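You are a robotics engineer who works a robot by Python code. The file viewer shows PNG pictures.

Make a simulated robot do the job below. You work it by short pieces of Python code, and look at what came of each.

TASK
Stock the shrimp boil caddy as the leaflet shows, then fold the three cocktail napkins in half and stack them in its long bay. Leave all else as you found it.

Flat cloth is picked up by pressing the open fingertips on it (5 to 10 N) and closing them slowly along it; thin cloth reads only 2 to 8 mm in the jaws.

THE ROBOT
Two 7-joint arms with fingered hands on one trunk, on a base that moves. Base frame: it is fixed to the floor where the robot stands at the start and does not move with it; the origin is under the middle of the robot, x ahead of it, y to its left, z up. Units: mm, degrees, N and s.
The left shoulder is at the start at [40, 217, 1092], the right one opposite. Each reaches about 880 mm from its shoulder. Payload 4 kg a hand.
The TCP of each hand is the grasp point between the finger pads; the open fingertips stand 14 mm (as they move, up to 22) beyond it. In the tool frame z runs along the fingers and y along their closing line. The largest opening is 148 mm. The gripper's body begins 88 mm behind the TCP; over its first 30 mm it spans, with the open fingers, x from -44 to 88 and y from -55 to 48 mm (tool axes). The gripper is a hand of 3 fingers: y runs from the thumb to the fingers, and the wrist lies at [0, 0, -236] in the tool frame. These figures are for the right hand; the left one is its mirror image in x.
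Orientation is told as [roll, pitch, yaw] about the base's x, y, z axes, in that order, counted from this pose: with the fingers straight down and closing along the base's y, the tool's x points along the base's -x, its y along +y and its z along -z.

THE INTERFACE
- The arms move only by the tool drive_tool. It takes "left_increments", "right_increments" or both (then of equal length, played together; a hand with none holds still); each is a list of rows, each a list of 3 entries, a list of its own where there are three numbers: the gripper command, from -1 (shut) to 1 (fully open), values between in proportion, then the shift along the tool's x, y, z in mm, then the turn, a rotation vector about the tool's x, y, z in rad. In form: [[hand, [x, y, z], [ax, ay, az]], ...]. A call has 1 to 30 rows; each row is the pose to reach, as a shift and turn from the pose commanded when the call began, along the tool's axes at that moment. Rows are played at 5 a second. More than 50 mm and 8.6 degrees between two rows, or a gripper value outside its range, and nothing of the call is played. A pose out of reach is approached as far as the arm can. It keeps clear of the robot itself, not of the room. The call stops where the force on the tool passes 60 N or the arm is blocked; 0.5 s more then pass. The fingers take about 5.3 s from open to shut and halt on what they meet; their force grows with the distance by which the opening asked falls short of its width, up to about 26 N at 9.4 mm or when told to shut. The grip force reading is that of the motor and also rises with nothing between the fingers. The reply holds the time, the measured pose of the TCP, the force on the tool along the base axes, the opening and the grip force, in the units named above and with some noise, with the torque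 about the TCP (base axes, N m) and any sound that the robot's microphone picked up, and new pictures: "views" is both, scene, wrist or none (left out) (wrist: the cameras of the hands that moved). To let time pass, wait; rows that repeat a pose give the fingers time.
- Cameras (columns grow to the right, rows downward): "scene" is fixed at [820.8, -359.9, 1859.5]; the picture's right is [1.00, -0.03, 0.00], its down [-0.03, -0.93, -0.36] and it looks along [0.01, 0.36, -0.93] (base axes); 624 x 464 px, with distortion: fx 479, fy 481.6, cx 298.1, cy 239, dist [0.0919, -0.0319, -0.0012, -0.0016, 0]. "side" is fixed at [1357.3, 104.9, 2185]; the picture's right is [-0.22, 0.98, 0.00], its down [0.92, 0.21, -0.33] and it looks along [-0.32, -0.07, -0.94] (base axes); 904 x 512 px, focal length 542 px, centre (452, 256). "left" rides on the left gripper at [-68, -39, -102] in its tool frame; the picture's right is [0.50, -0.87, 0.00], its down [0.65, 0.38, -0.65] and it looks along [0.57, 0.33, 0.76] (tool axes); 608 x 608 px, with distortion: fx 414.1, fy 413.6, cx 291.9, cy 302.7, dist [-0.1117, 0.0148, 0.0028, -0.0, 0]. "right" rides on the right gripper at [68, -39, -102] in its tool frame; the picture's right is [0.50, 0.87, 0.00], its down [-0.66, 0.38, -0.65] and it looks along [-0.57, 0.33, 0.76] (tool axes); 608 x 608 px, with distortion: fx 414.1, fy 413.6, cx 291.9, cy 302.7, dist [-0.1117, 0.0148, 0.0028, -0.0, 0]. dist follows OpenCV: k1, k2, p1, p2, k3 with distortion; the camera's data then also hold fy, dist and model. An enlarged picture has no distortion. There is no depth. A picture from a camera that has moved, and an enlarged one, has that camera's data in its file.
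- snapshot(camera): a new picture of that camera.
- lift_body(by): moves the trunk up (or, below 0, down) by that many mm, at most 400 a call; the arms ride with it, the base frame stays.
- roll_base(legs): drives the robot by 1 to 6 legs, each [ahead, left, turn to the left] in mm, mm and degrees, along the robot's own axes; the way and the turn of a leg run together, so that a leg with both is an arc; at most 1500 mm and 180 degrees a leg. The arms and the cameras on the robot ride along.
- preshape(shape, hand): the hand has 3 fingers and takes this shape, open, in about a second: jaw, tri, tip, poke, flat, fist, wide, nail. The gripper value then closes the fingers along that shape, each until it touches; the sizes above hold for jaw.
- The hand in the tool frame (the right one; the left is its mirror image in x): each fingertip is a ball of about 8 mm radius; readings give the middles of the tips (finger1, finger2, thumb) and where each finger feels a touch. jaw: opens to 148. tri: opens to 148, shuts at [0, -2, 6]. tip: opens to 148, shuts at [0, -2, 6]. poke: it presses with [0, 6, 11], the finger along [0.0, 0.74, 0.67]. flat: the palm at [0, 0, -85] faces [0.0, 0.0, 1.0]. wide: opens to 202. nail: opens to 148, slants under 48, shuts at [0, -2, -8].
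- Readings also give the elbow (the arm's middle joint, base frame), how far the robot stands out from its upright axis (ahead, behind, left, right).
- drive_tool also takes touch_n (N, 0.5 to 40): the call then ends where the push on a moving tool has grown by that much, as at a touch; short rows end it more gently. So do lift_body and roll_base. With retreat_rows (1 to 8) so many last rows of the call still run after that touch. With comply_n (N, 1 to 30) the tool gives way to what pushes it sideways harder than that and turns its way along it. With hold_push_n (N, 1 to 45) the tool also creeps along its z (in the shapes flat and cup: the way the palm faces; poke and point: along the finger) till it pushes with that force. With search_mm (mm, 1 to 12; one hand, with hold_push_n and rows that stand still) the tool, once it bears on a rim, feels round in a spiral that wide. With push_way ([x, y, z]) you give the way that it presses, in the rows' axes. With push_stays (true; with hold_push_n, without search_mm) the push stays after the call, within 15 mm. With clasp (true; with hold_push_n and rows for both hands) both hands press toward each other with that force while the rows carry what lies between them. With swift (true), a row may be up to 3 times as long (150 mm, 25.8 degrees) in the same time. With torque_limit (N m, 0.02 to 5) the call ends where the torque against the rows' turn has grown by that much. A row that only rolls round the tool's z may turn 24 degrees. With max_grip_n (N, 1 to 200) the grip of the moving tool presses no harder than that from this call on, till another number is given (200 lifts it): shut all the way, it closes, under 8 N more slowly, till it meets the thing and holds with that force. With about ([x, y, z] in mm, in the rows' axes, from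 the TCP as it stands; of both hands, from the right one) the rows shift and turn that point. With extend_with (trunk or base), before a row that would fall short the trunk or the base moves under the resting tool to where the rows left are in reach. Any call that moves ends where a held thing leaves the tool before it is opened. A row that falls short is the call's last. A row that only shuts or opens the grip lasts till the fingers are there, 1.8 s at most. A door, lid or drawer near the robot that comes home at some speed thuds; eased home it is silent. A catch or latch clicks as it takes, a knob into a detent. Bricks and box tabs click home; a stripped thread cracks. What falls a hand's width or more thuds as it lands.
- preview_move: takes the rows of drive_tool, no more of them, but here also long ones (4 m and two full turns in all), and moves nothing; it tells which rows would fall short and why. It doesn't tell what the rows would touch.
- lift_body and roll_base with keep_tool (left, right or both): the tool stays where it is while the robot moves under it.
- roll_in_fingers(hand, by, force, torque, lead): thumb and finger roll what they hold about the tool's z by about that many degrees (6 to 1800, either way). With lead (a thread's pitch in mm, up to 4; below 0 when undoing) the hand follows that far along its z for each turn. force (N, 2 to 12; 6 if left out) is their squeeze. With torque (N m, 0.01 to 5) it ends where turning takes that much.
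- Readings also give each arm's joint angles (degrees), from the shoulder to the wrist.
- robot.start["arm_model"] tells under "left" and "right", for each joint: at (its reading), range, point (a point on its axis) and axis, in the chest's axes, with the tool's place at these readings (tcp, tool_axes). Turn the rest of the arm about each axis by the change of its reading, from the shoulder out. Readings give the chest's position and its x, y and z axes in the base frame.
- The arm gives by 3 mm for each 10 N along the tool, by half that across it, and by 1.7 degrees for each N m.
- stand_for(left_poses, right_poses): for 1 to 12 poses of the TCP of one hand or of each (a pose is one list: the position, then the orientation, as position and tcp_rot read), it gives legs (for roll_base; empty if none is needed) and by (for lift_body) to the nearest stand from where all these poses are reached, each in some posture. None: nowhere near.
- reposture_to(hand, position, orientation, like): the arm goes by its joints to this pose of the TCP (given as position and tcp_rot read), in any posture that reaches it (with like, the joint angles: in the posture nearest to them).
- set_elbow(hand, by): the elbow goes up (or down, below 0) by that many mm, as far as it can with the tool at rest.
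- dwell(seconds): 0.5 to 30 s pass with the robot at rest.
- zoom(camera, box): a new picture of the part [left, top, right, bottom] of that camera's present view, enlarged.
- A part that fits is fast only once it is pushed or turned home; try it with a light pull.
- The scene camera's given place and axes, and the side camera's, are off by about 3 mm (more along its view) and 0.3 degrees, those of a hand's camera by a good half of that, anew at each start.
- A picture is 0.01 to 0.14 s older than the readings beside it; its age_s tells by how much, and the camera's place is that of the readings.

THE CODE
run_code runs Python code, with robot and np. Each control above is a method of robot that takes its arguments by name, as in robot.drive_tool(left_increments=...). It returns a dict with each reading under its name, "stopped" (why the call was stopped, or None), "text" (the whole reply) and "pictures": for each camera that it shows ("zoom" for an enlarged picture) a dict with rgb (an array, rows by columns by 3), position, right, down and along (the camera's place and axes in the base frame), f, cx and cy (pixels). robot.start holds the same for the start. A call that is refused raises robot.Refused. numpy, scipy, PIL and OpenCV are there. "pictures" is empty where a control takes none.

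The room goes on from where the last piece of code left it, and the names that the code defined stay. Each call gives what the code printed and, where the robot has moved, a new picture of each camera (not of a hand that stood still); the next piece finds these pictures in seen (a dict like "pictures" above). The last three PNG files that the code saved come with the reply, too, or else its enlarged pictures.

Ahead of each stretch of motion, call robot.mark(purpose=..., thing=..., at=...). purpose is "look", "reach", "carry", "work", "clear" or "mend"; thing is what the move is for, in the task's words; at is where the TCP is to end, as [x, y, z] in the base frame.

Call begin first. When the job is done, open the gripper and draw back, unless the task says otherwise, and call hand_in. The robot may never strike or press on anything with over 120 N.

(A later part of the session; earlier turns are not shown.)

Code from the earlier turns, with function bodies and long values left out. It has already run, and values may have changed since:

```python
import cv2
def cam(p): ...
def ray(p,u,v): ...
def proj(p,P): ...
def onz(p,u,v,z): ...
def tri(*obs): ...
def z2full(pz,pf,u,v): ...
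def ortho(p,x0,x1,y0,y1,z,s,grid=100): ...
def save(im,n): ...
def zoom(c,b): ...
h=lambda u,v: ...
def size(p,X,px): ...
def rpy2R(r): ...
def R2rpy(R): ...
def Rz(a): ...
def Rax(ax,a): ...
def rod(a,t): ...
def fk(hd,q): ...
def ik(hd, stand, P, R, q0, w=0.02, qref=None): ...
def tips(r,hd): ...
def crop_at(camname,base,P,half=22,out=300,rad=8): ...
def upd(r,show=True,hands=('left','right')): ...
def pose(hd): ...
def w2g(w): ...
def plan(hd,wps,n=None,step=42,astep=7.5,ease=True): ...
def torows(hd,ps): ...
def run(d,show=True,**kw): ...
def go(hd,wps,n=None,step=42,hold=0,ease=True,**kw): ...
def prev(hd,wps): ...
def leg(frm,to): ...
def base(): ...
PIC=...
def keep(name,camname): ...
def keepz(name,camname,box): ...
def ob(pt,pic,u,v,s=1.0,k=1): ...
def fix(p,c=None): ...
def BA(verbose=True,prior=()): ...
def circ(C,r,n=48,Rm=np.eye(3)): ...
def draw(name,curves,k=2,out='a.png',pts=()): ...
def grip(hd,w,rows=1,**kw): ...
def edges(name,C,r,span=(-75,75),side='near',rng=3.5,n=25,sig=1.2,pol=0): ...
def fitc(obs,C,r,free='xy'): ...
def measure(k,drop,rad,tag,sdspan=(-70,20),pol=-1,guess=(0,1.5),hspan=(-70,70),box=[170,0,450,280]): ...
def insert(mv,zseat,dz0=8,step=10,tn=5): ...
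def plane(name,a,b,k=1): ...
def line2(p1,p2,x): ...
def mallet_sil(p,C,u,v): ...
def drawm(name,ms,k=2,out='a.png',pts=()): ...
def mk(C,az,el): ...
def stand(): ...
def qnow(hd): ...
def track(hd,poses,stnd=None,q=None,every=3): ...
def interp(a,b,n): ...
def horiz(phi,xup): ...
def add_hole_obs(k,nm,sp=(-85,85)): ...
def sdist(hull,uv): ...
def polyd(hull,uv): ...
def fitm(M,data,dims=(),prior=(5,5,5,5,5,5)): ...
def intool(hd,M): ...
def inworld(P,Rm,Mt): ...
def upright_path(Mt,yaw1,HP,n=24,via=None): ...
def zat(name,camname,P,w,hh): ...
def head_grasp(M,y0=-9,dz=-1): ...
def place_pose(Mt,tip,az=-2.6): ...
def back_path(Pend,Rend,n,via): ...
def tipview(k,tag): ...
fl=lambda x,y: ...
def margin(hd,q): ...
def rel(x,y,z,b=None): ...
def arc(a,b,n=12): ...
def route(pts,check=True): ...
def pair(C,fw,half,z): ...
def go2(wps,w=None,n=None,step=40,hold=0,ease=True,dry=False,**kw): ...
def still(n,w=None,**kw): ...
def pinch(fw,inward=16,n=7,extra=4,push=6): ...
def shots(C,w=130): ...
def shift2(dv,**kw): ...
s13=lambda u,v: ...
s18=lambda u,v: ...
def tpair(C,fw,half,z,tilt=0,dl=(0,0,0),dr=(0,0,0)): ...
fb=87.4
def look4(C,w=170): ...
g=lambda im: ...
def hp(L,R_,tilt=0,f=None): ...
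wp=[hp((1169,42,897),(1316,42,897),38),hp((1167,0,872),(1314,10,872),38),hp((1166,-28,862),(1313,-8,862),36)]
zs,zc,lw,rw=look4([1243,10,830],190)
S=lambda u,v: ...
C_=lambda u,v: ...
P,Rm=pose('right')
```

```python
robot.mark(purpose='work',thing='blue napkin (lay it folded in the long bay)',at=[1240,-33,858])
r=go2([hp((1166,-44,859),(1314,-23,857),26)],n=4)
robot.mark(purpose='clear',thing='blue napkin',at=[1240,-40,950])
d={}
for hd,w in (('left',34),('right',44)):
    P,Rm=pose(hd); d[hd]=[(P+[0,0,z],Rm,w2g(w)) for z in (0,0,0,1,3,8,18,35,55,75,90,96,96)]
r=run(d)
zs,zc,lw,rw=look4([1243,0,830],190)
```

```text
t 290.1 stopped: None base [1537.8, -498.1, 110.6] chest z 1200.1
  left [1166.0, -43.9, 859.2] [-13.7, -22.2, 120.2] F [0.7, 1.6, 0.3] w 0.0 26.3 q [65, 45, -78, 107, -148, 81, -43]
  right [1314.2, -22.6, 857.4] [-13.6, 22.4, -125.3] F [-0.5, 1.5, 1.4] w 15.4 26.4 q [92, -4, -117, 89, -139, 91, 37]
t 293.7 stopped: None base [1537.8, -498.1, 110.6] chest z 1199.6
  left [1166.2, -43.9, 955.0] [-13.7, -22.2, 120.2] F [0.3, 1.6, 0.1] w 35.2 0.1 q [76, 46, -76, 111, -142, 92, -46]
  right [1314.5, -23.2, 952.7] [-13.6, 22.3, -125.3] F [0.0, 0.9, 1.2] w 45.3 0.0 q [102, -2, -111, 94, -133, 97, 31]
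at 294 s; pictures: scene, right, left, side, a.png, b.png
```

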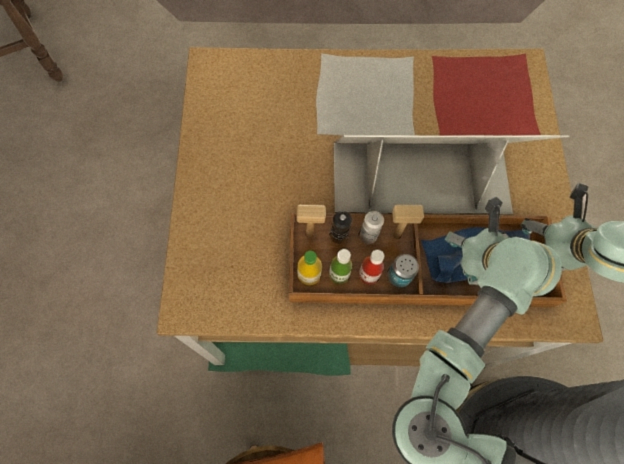

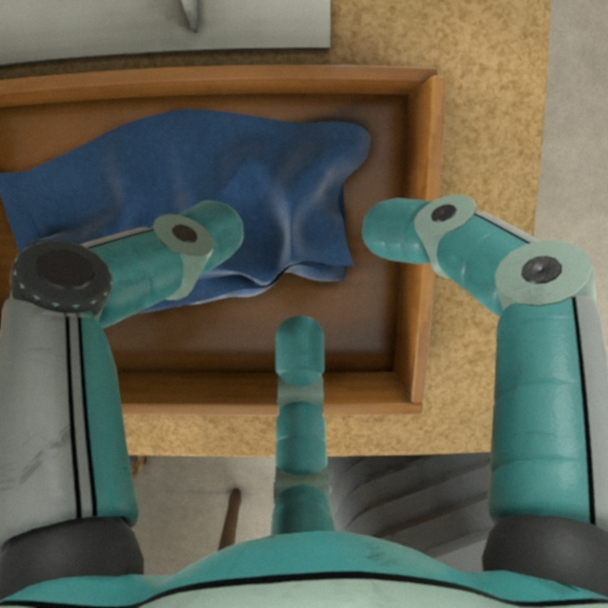

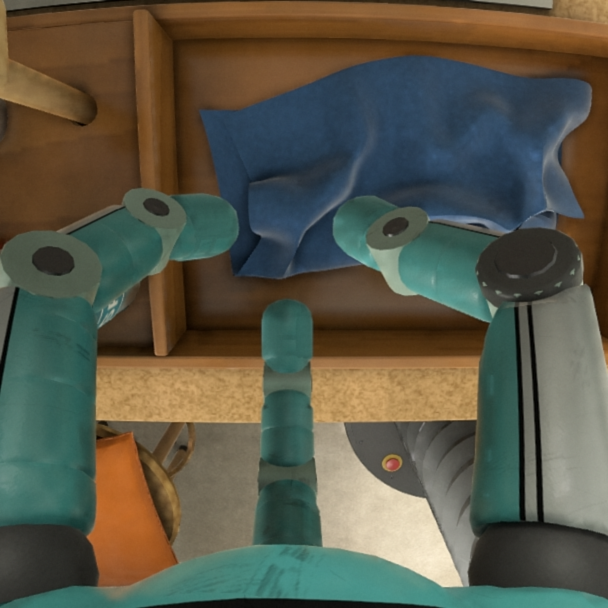

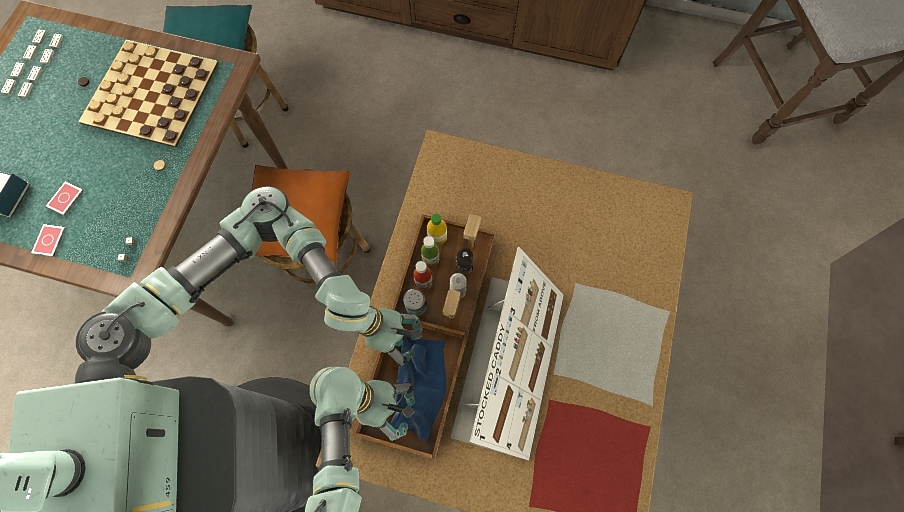

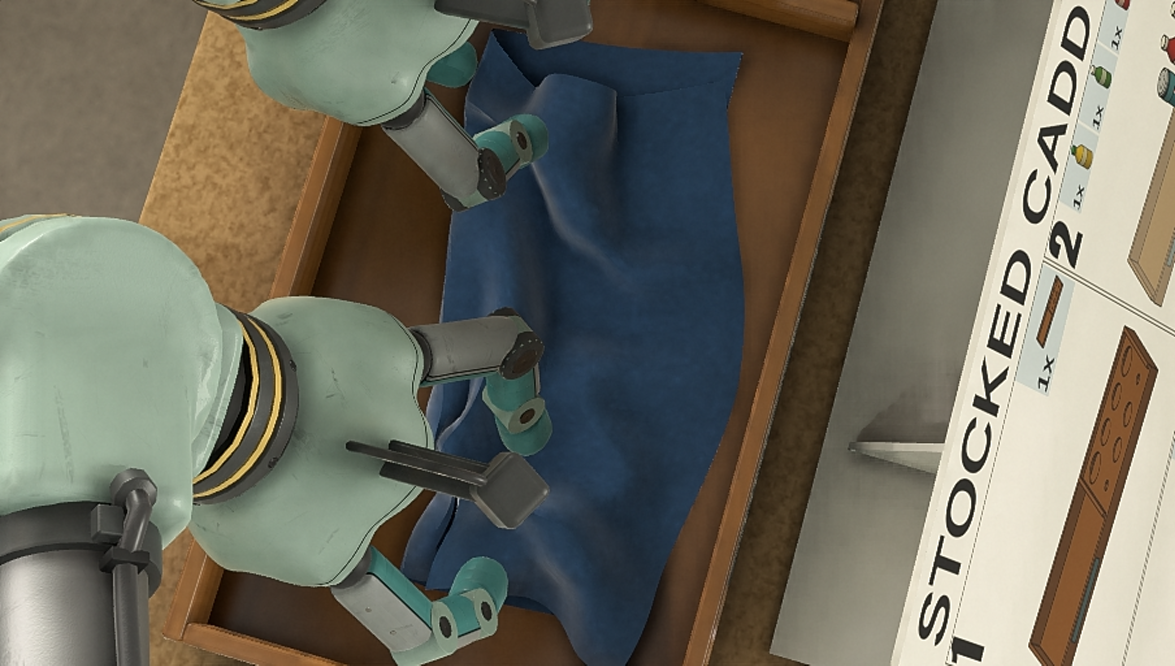

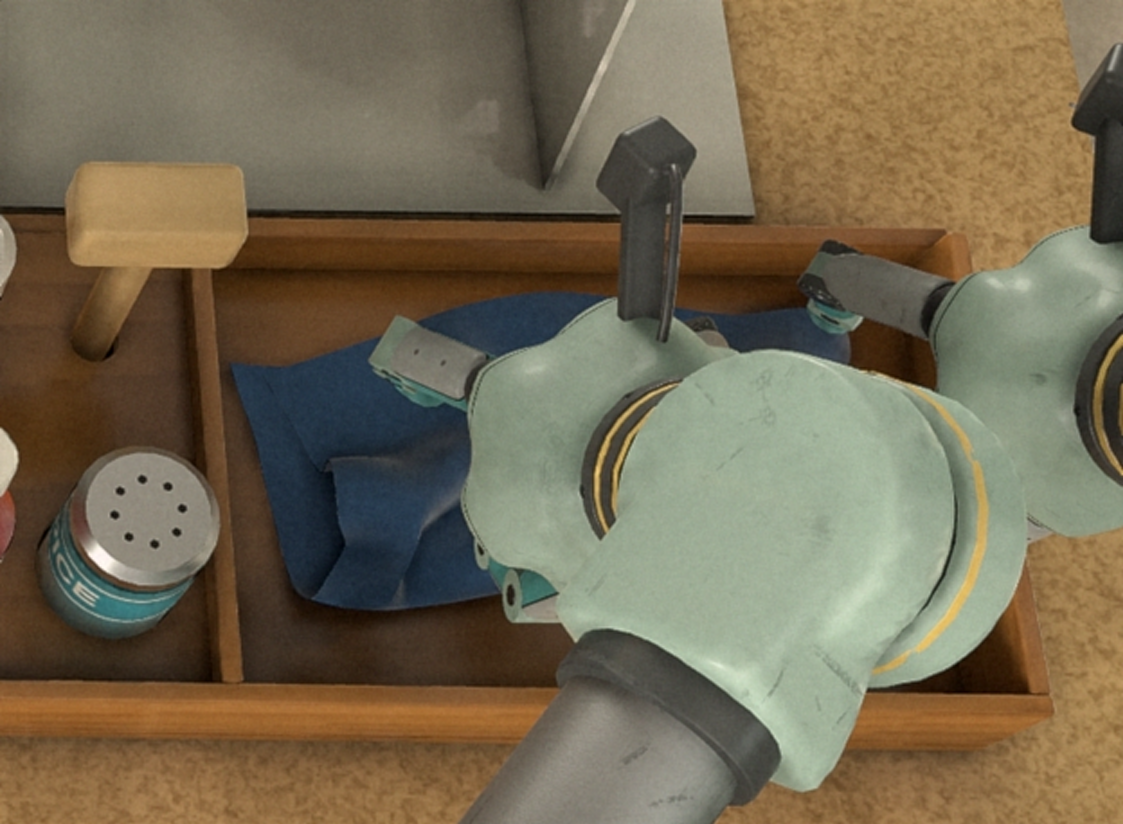

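```python
keepz('z1','right',[100,80,420,340]); keepz('z2','left',[170,20,608,330])
o1=ortho(lw,1090,1400,-125,90,818,0.33,grid=50); o2=ortho(rw,1090,1400,-125,90,818,0.33,grid=50)
save(np.vstack([g(o1),g(o2)]),'a.png')
save(np.hstack([cv2.resize(g(PIC[k]['rgb']),(850,850),interpolation=cv2.INTER_CUBIC) for k in ('z2','z1')]),'b.png')
```

```text
at 294 s; pictures: a.png, b.png
```

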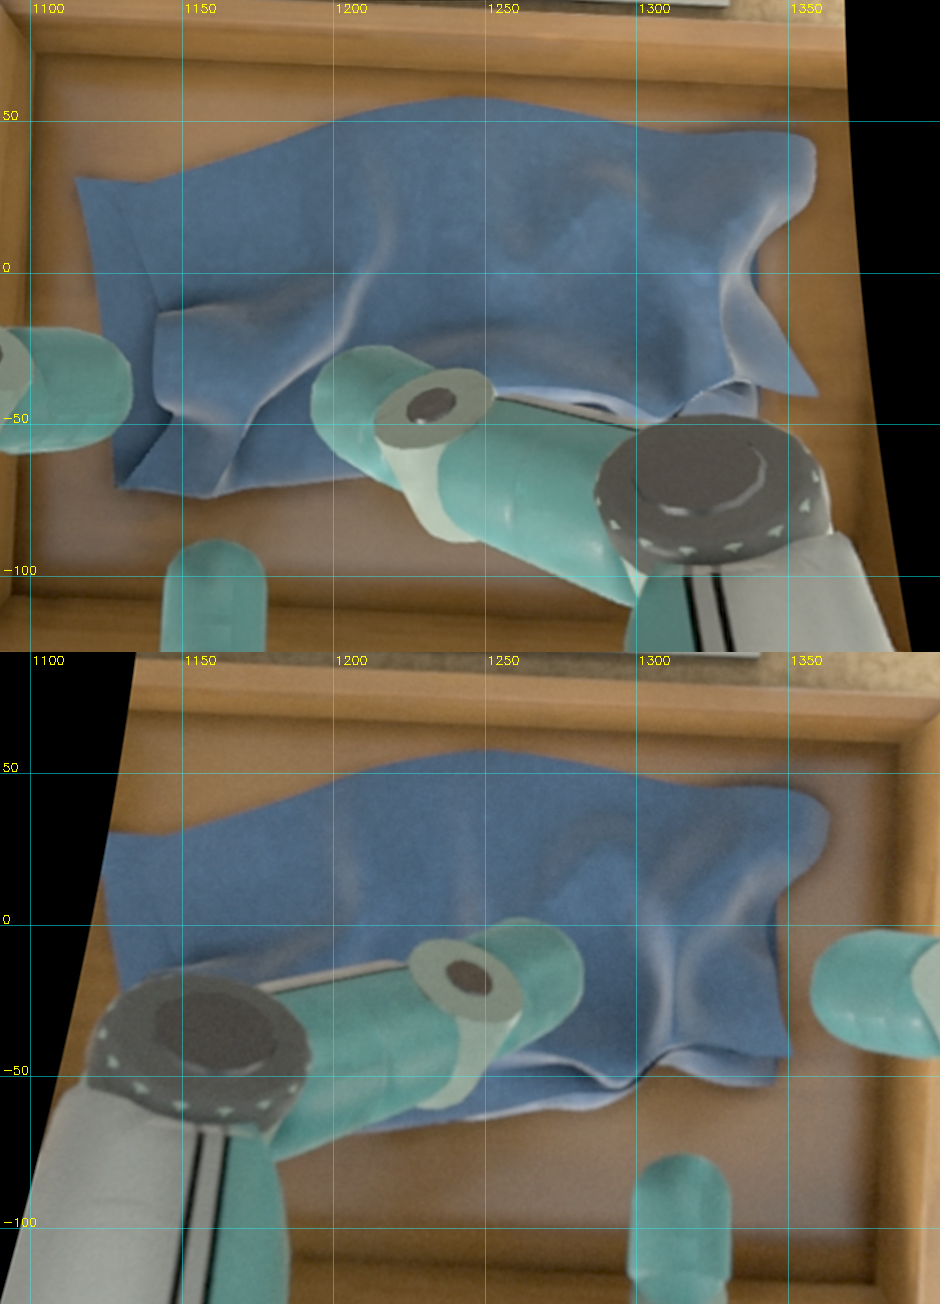

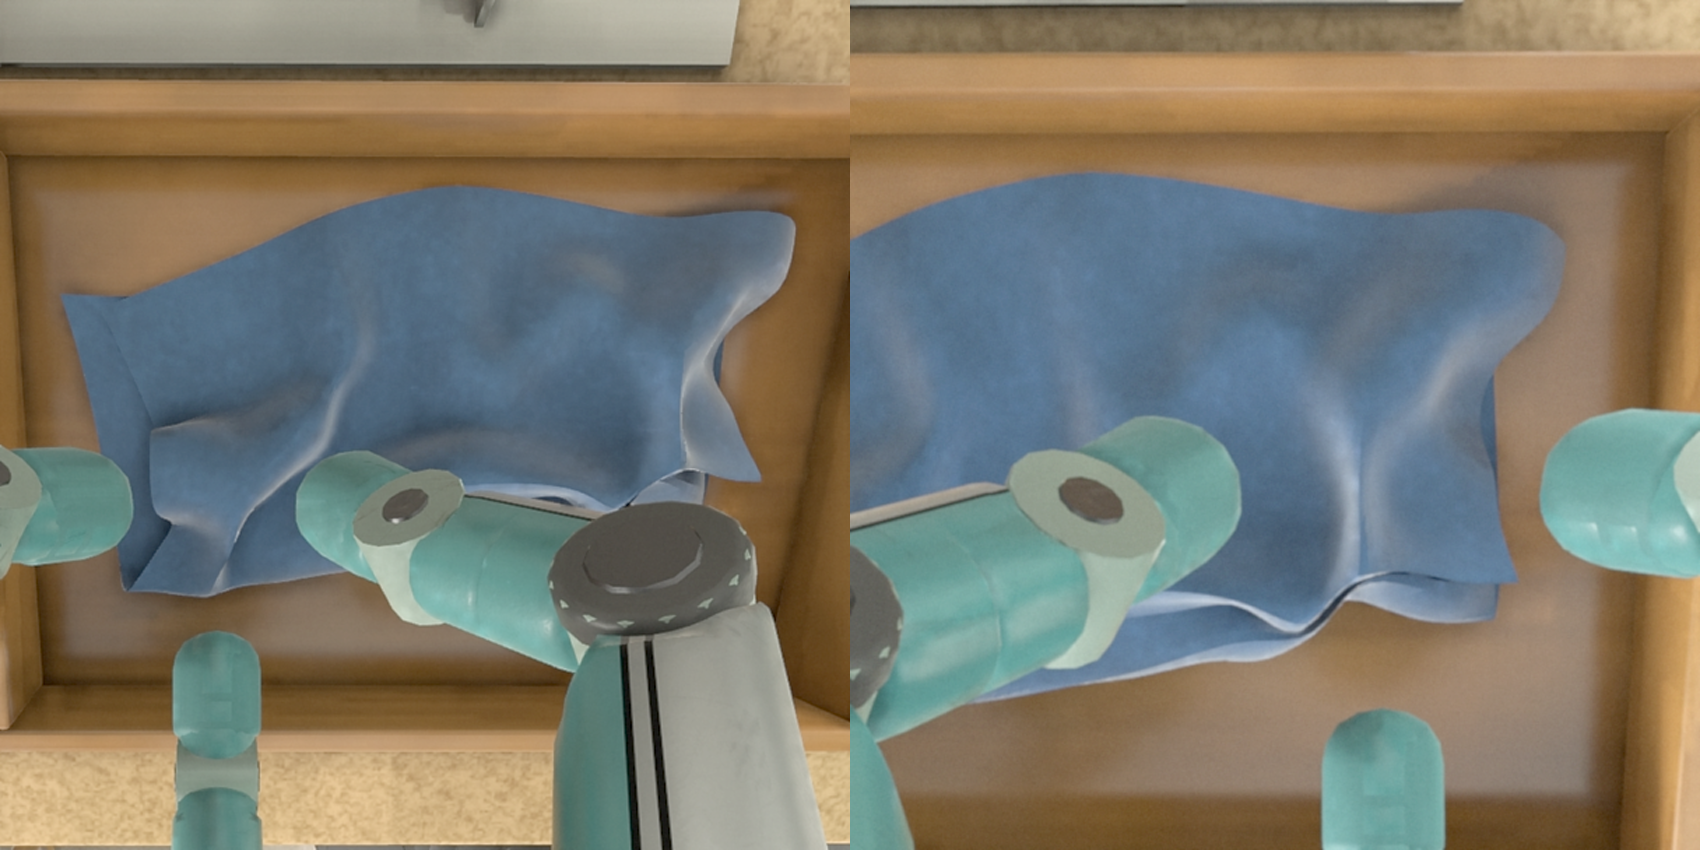

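```python
def pinch2(f,w0,inward=12,push=7,dw=4.0,pre=3):
    l=np.array([-np.sin(np.radians(f)),np.cos(np.radians(f)),0]); d={}
    ws=[w0]*pre+list(np.arange(w0-dw,13,-dw))+[0]*4
    for hd,sg in (('left',-1),('right',1)):
        P,Rm=pose(hd); d[hd]=[(P+sg*l*inward*(w0-w)/w0,Rm,w2g(w)) for w in ws]
    r=run(d,hold_push_n=push); print('  tips',r['left_fingertips'],r['right_fingertips']); return r
robot.mark(purpose='mend',thing='blue napkin (take the tuck out of its fold)',at=[1240,12,825])
wp=[hp((1165,-8,895),(1316,5,895),6),hp((1164,6,848),(1317,19,848),0)]
r=go2(wp,w=44,step=25)
r=go2([hp((1164,6,820),(1317,19,820),0)],n=6,ease=False,touch_n=4)
zs,zc,lw,rw=look4([1243,0,830],190)
```

```text
t 295.7 stopped: None base [1537.8, -498.1, 110.6] chest z 1199.6
  left [1163.8, 6.5, 847.8] [-0.1, 0.1, 117.5] F [0.0, -0.2, 0.2] w 44.2 0.1 q [78, 24, -88, 66, -129, 99, -71]
  right [1316.5, 19.8, 848.7] [-0.3, 0.1, -122.7] F [0.3, 0.6, 0.4] w 45.3 0.2 q [85, 1, -105, 63, -113, 88, 0]
t 297.6 stopped: stopped in row 6 (left hand): the force on the tool changed by as much as was asked; the commanded pose now lies on the row's line, as far along as the tool got base [1537.8, -498.1, 110.6] chest z 1199.6
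  left [1164.3, 6.5, 826.3] [0.0, 0.1, 117.5] F [-0.1, -0.1, 2.1] w 44.6 0.1 q [76, 23, -88, 64, -130, 97, -70]
  right [1316.4, 19.7, 826.5] [0.0, -0.1, -122.7] F [1.2, 1.0, 2.5] w 44.4 0.1 q [83, 0, -106, 60, -113, 86, -1]
at 298 s; pictures: scene, right, left, side, a.png, b.png
```

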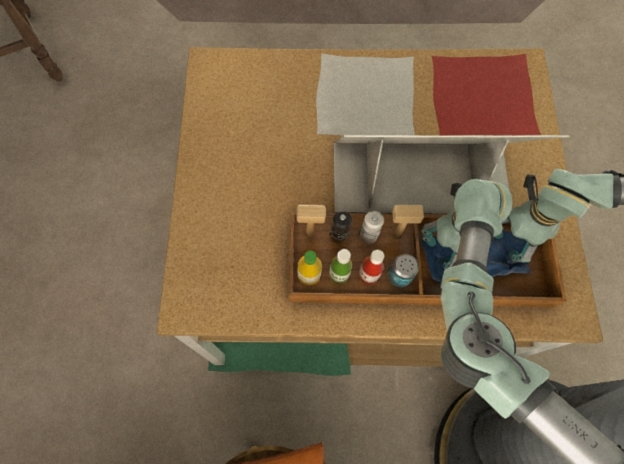

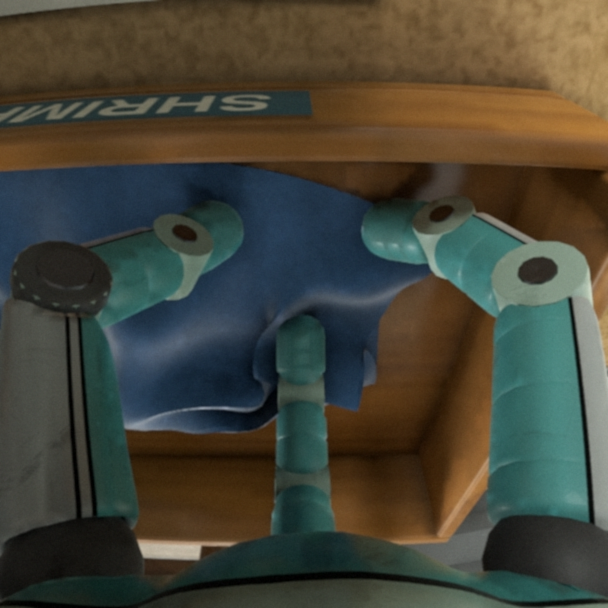

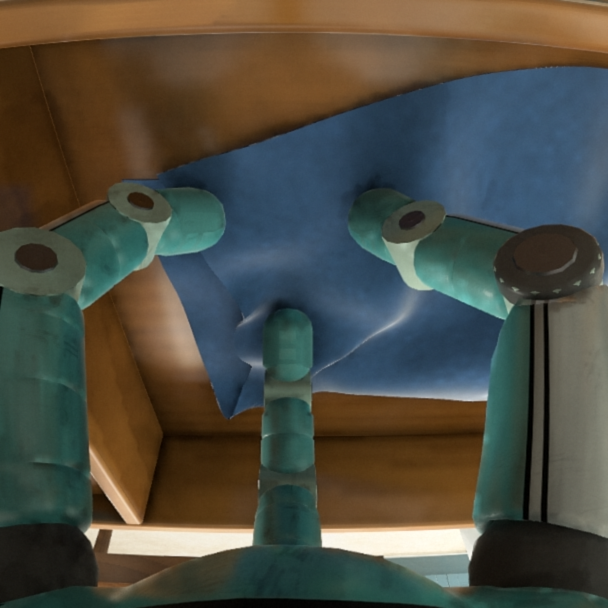

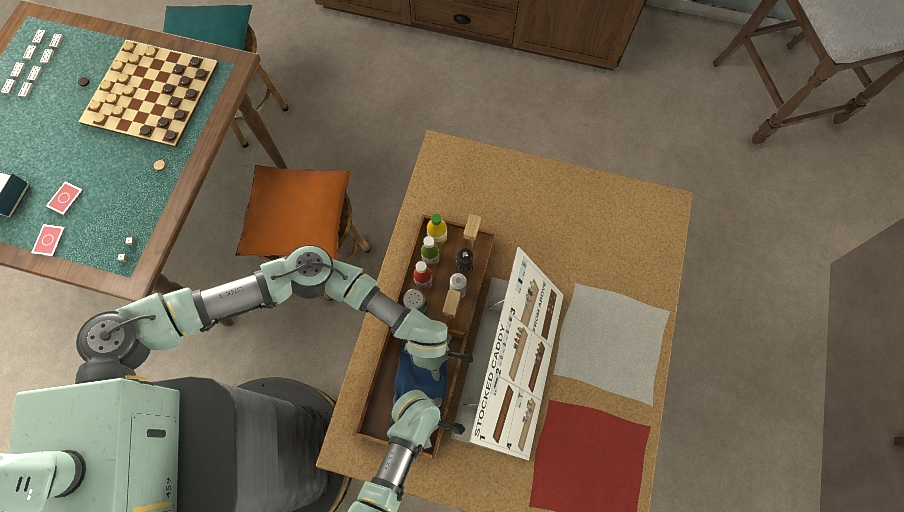

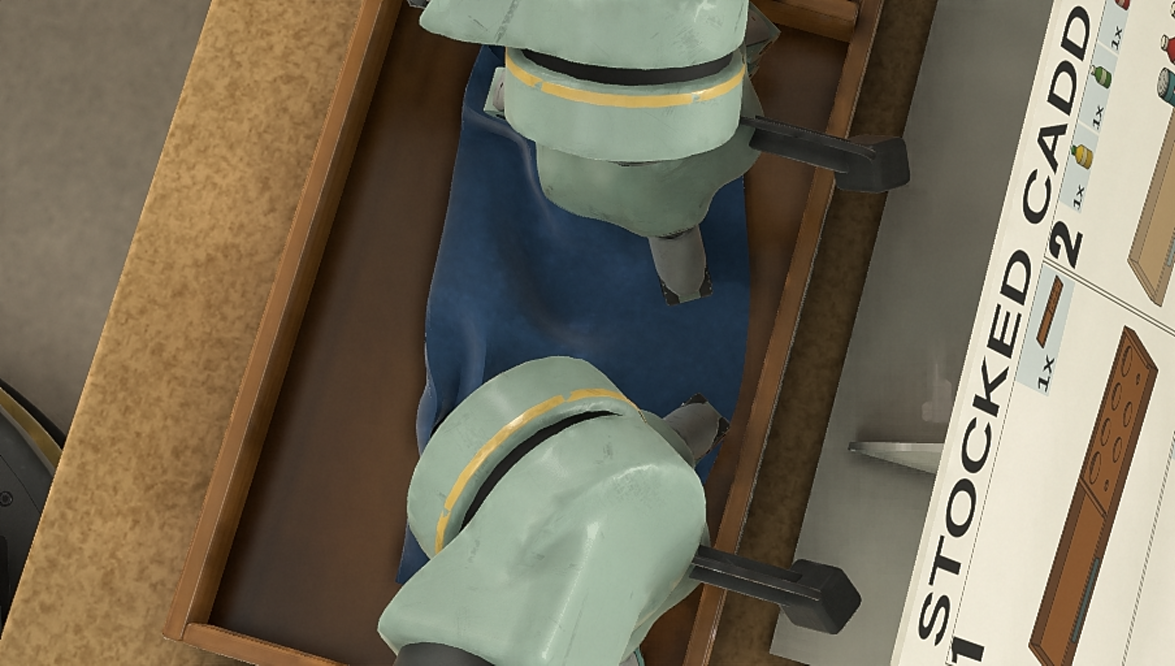

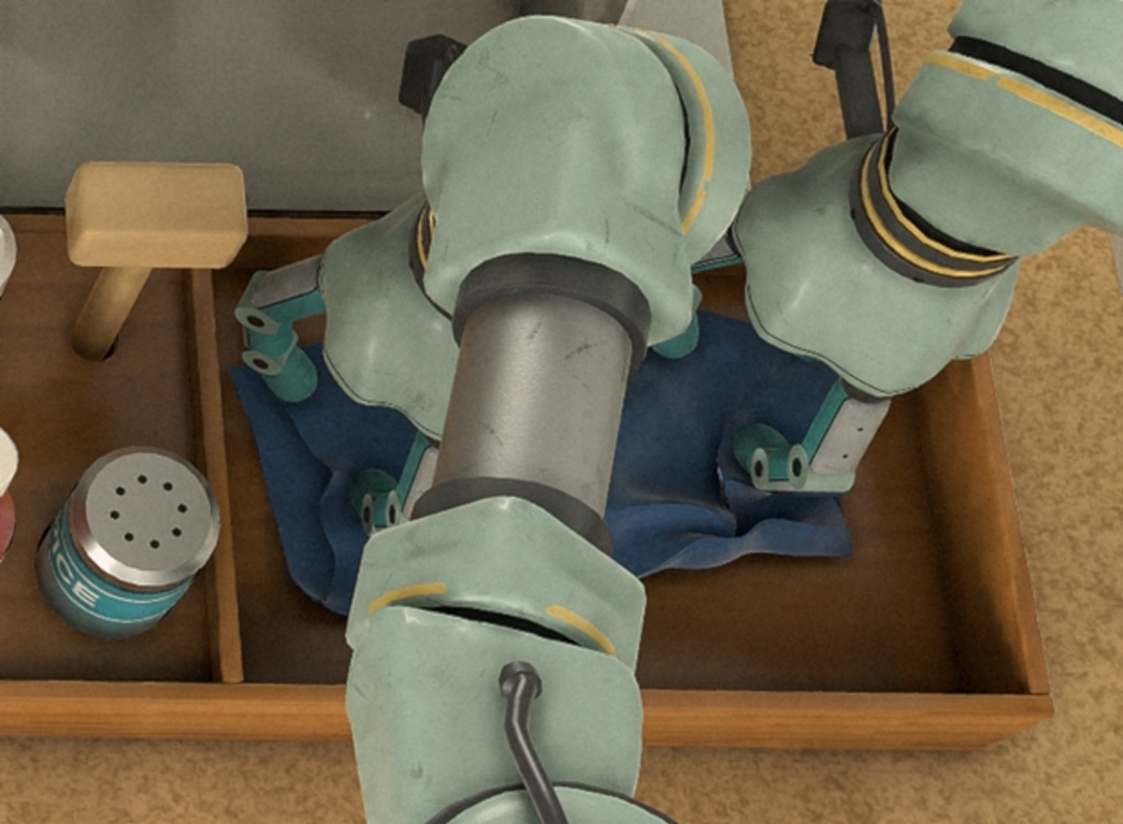

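```python
r=pinch2(fb,44,inward=11,push=6.5)
r=shift2([(0,-4,14),(0,-12,45)],step=12,hold=1)
zs,zc,lw,rw=look4([1243,0,830],190)
```

```text
t 301.9 stopped: None base [1537.8, -498.1, 110.6] chest z 1199.7
  left [1174.2, 6.2, 822.0] [-0.2, -0.1, 117.6] F [-2.4, 0.1, 6.3] w 20.5 26.1 q [75, 23, -88, 65, -130, 96, -69]
  right [1306.1, 19.9, 821.6] [-0.1, -0.2, -122.8] F [2.0, 1.0, 5.8] w 19.1 25.9 q [82, -2, -106, 56, -113, 86, -3]
  tips [[-6.7, 3.8, 0.7], [7.6, 3.6, 0.9], [0.1, -10.0, 2.6]] [[8.9, 3.3, 1.7], [-7.4, 4.5, 0.6], [-0.2, -10.3, 2.7]]
t 303.7 stopped: None base [1537.8, -498.1, 110.6] chest z 1199.6
  left [1175.5, -6.9, 863.4] [-0.1, 0.0, 117.5] F [0.1, 0.3, -0.4] w 18.4 26.5 q [79, 26, -89, 73, -129, 100, -66]
  right [1305.6, 7.2, 864.2] [0.0, -0.2, -122.7] F [0.6, 1.0, -0.5] w 18.2 26.0 q [87, 0, -105, 64, -112, 89, 1]
at 304 s; pictures: scene, right, left, side, a.png, b.png
```

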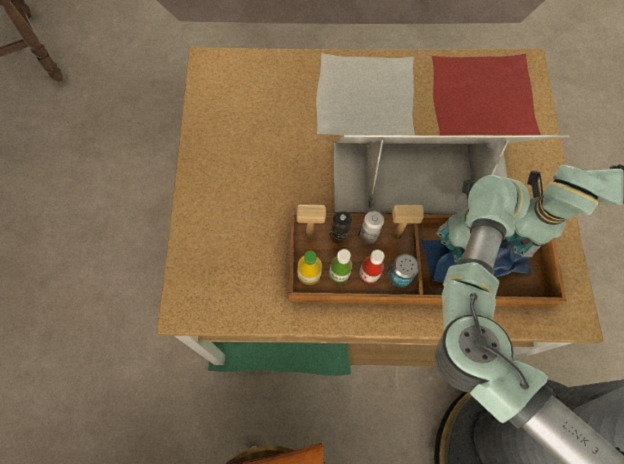

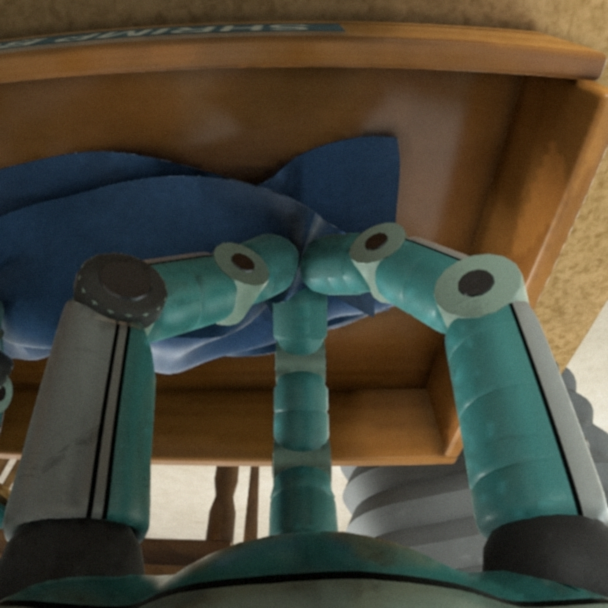

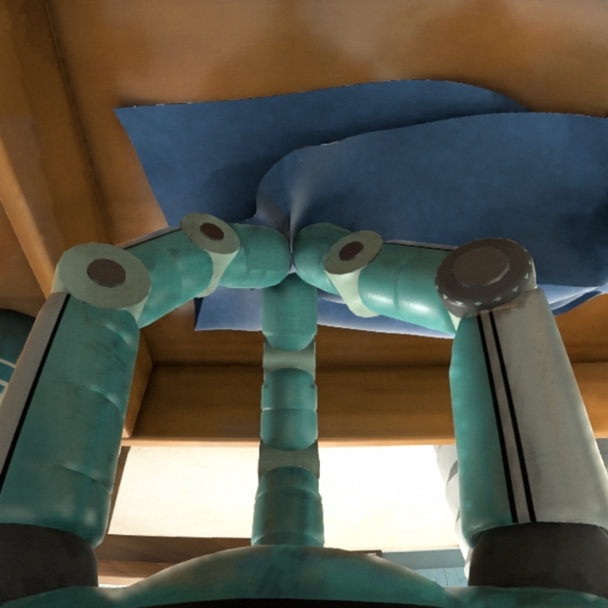

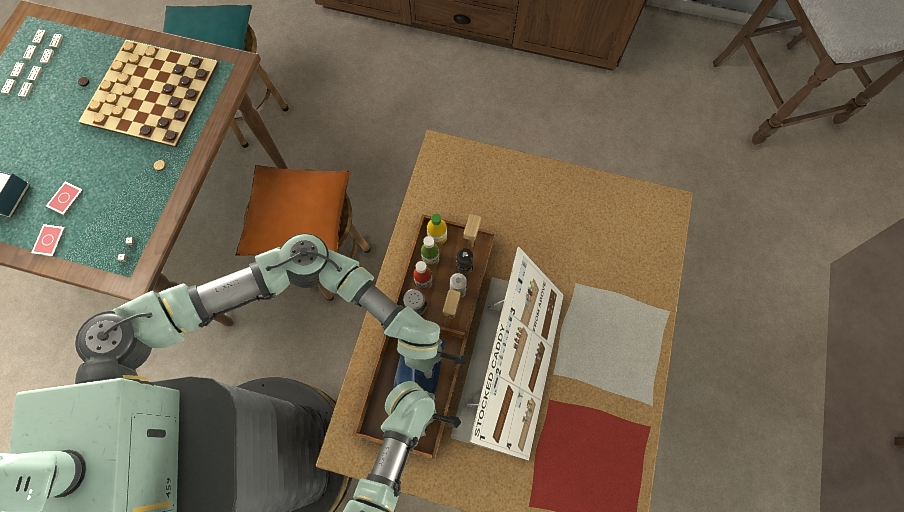

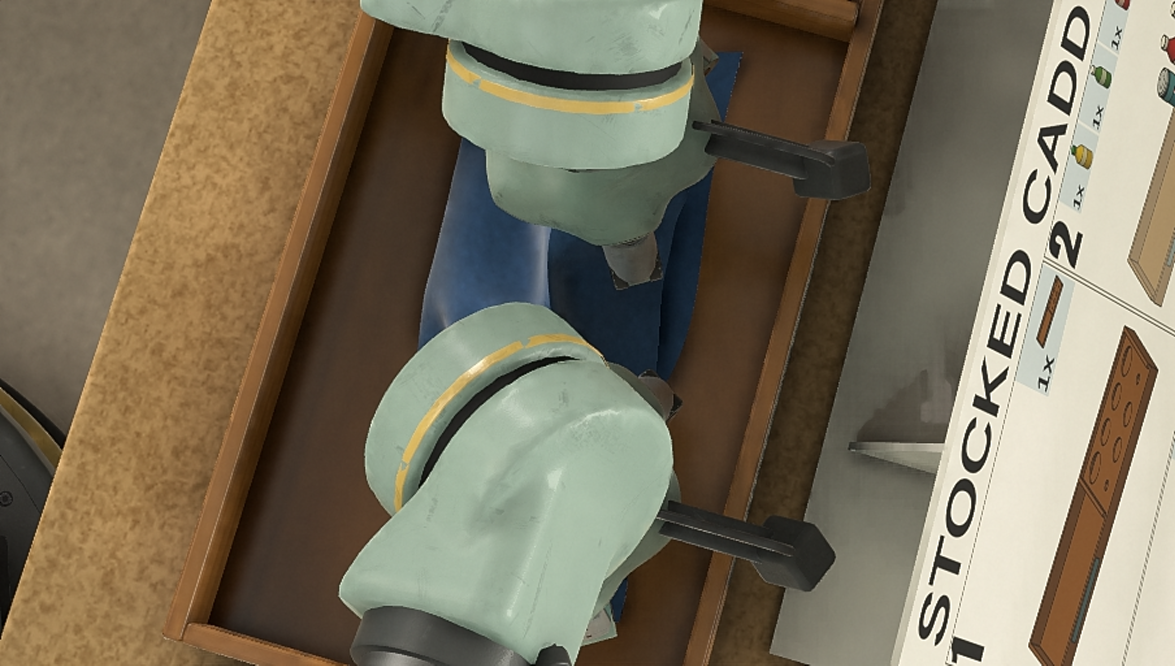

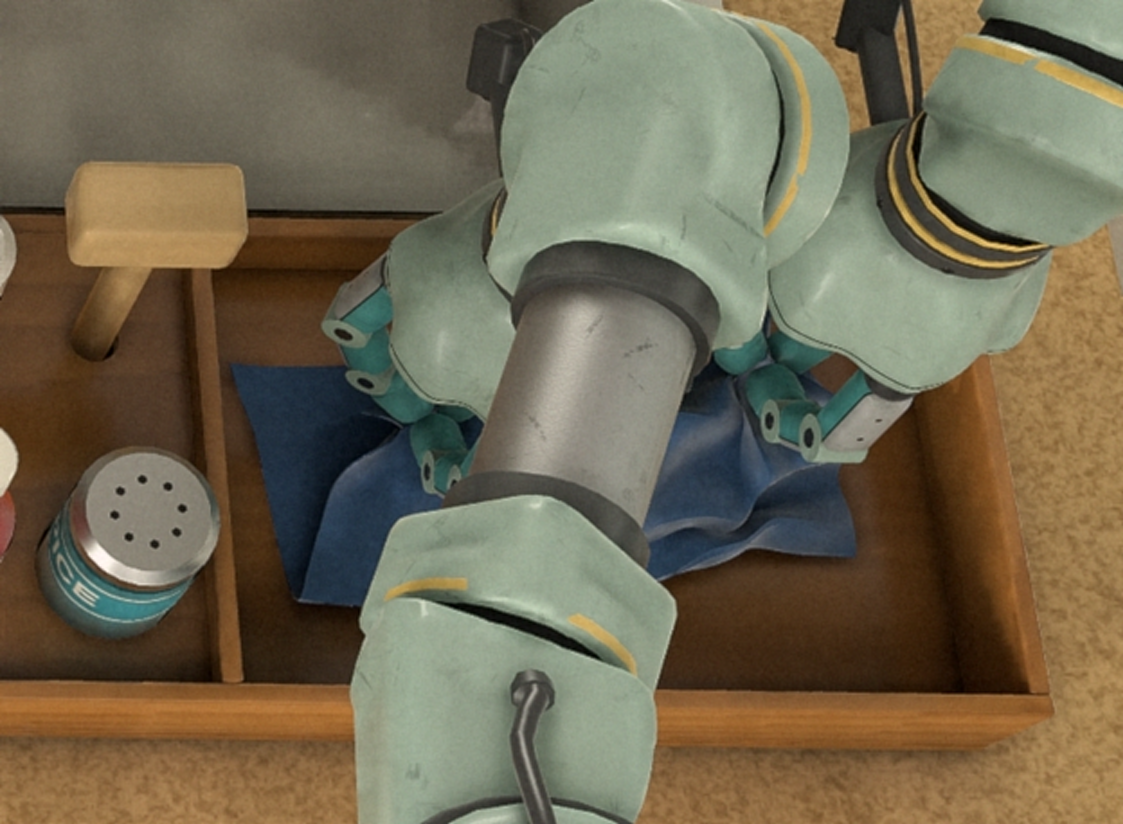

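```python
robot.mark(purpose='mend',thing='blue napkin (let it hang out straight)',at=[1243,55,1050])
wp=[tpair((1241,2),fb,66,930,0),tpair((1243,22),fb,66,1000,0),tpair((1244,55),fb,66,1052,0)]
d=go2(wp,step=20,dry=True)
r=go2(wp,step=20,hold=3)
zs,zc,lw,rw=look4([1243,20,920],190)
```

```text
every row is in reach
left fingertips at the last pose, as now bent (base frame): [[1173.0, 63.0, 1051.0], [1179.0, 49.0, 1050.0], [1187.0, 63.0, 1050.0]]
right fingertips at the last pose, as now bent (base frame): [[1317.0, 56.0, 1051.0], [1309.0, 44.0, 1051.0], [1301.0, 57.0, 1050.0]]
t 307.8 stopped: None base [1537.8, -498.1, 110.6] chest z 1199.6
  left [1178.7, 58.1, 1052.2] [0.3, -0.2, 117.1] F [-0.1, -0.1, 0.1] w 18.4 26.2 q [100, 13, -95, 48, -120, 116, -88]
  right [1309.2, 52.0, 1051.6] [0.3, 0.1, -122.4] F [0.3, 0.5, -0.4] w 18.2 26.4 q [105, -2, -105, 51, -103, 107, -20]
at 309 s; pictures: scene, right, left, side, a.png, b.png
```

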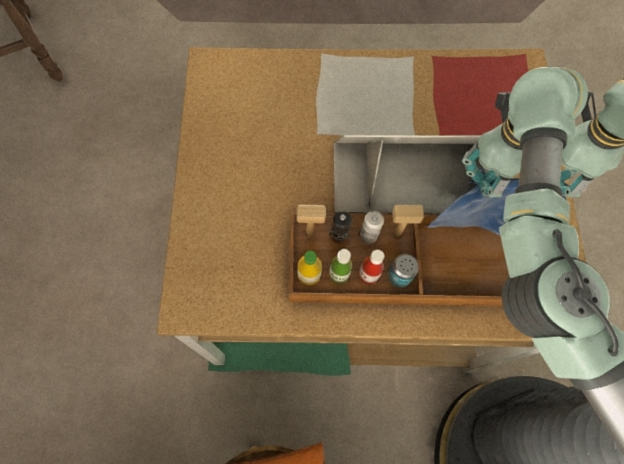

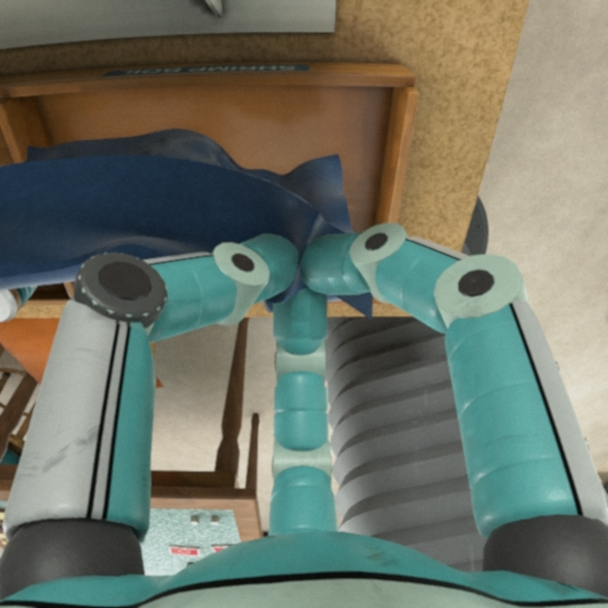

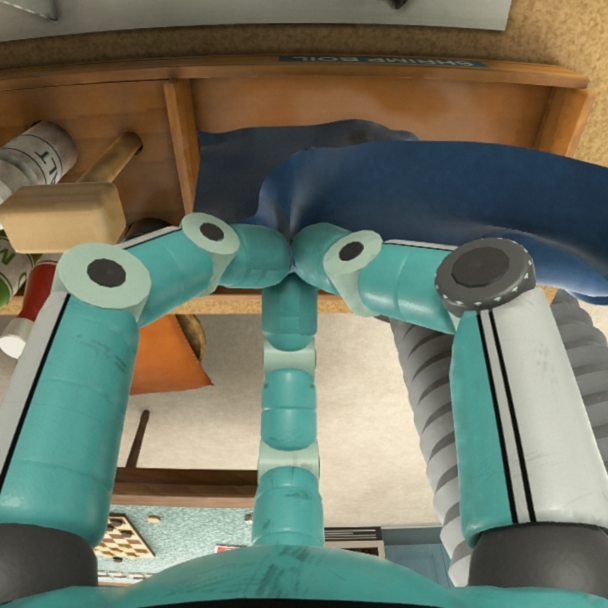

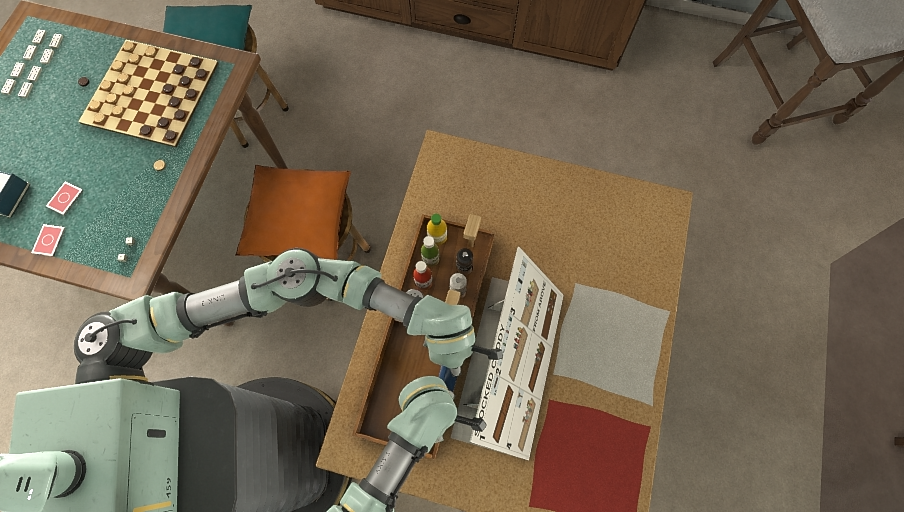

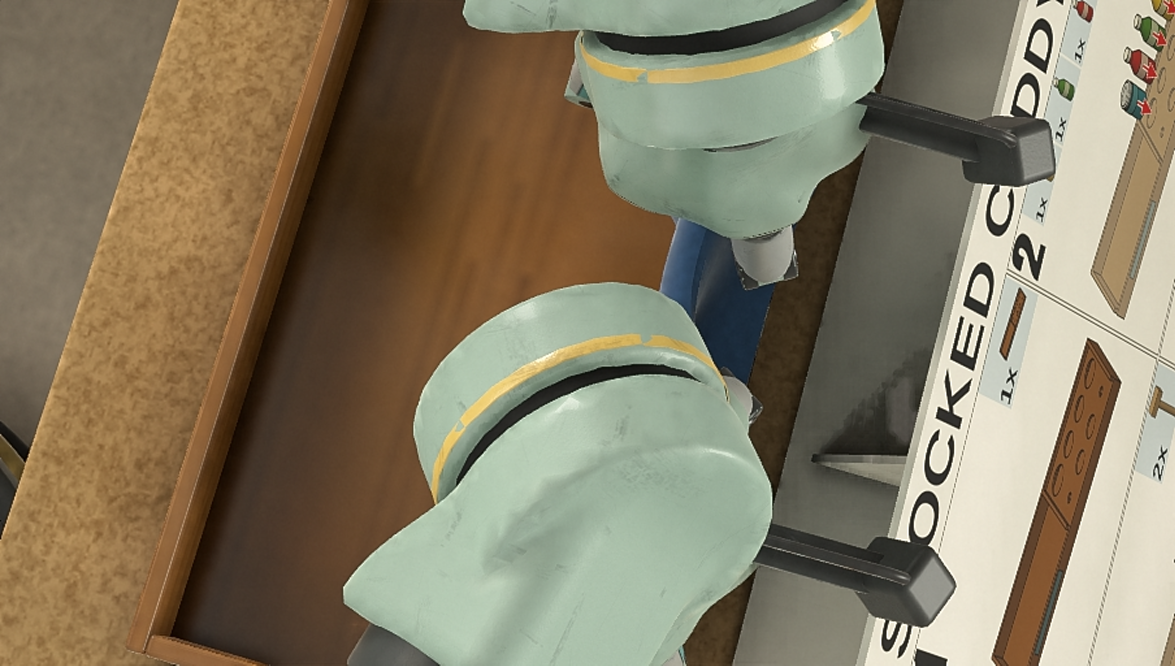

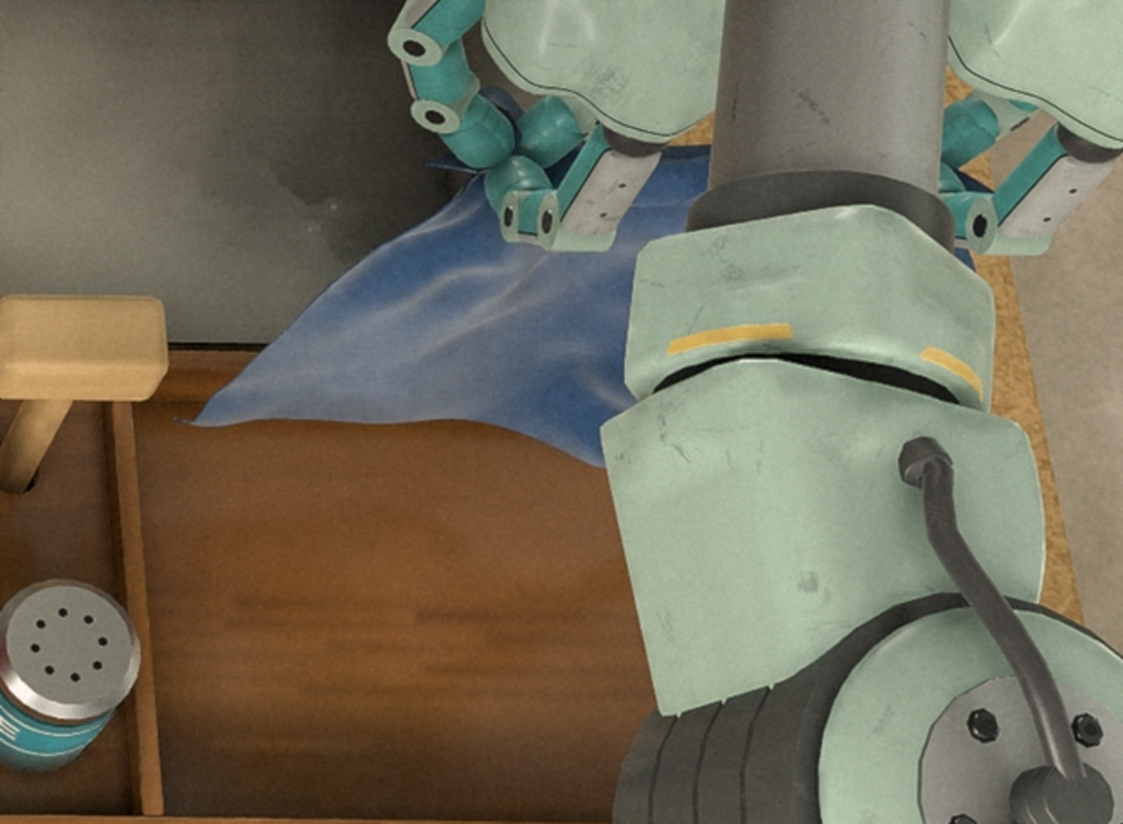

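```python
S=lambda u,v:(zs,u/1.3,v/1.3); C_=lambda u,v:(zc,u/1.8,v/1.8)
print('left corner',tri(C_(172,418),(lw,199,131),(rw,28,147)))
print('mid',tri(C_(460,420),(lw,355,120),(rw,178,128)))
for z in (815,830,845): print('right corner',z,onz(rw,338,155,z).round(),'dip',onz(*C_(605,467),z).round())
print('top edge mid',tri((lw,470,141),(rw,105,154),S(762,330)))
print('top-left corner?',tri(C_(425,165),(lw,235,222)))
keepz('z1','right',[0,100,420,340]); keepz('z2','left',[170,90,608,330])
save(np.hstack([cv2.resize(g(PIC[k]['rgb']),(850,850),interpolation=cv2.INTER_CUBIC) for k in ('z2','z1')]),'b.png')
```

```text
left corner (array([1114.2,   43.9,  865.9]), [1.0, 1.1, 1.9])
mid (array([1225.2,   43.6,  856.9]), [2.0, 3.7, 2.1])
right corner 815 [1346.    1.  815.] dip [1299.   39.  815.]
right corner 830 [1344.    7.  830.] dip [1292.   34.  830.]
right corner 845 [1343.   12.  845.] dip [1285.   28.  845.]
top edge mid (array([1240.1,   82.6, 1012.3]), [1.5, 2.0, 3.2])
top-left corner? (array([1159.7,   64.8, 1031.1]), [0.3, 0.3])
at 309 s; pictures: b.png
```

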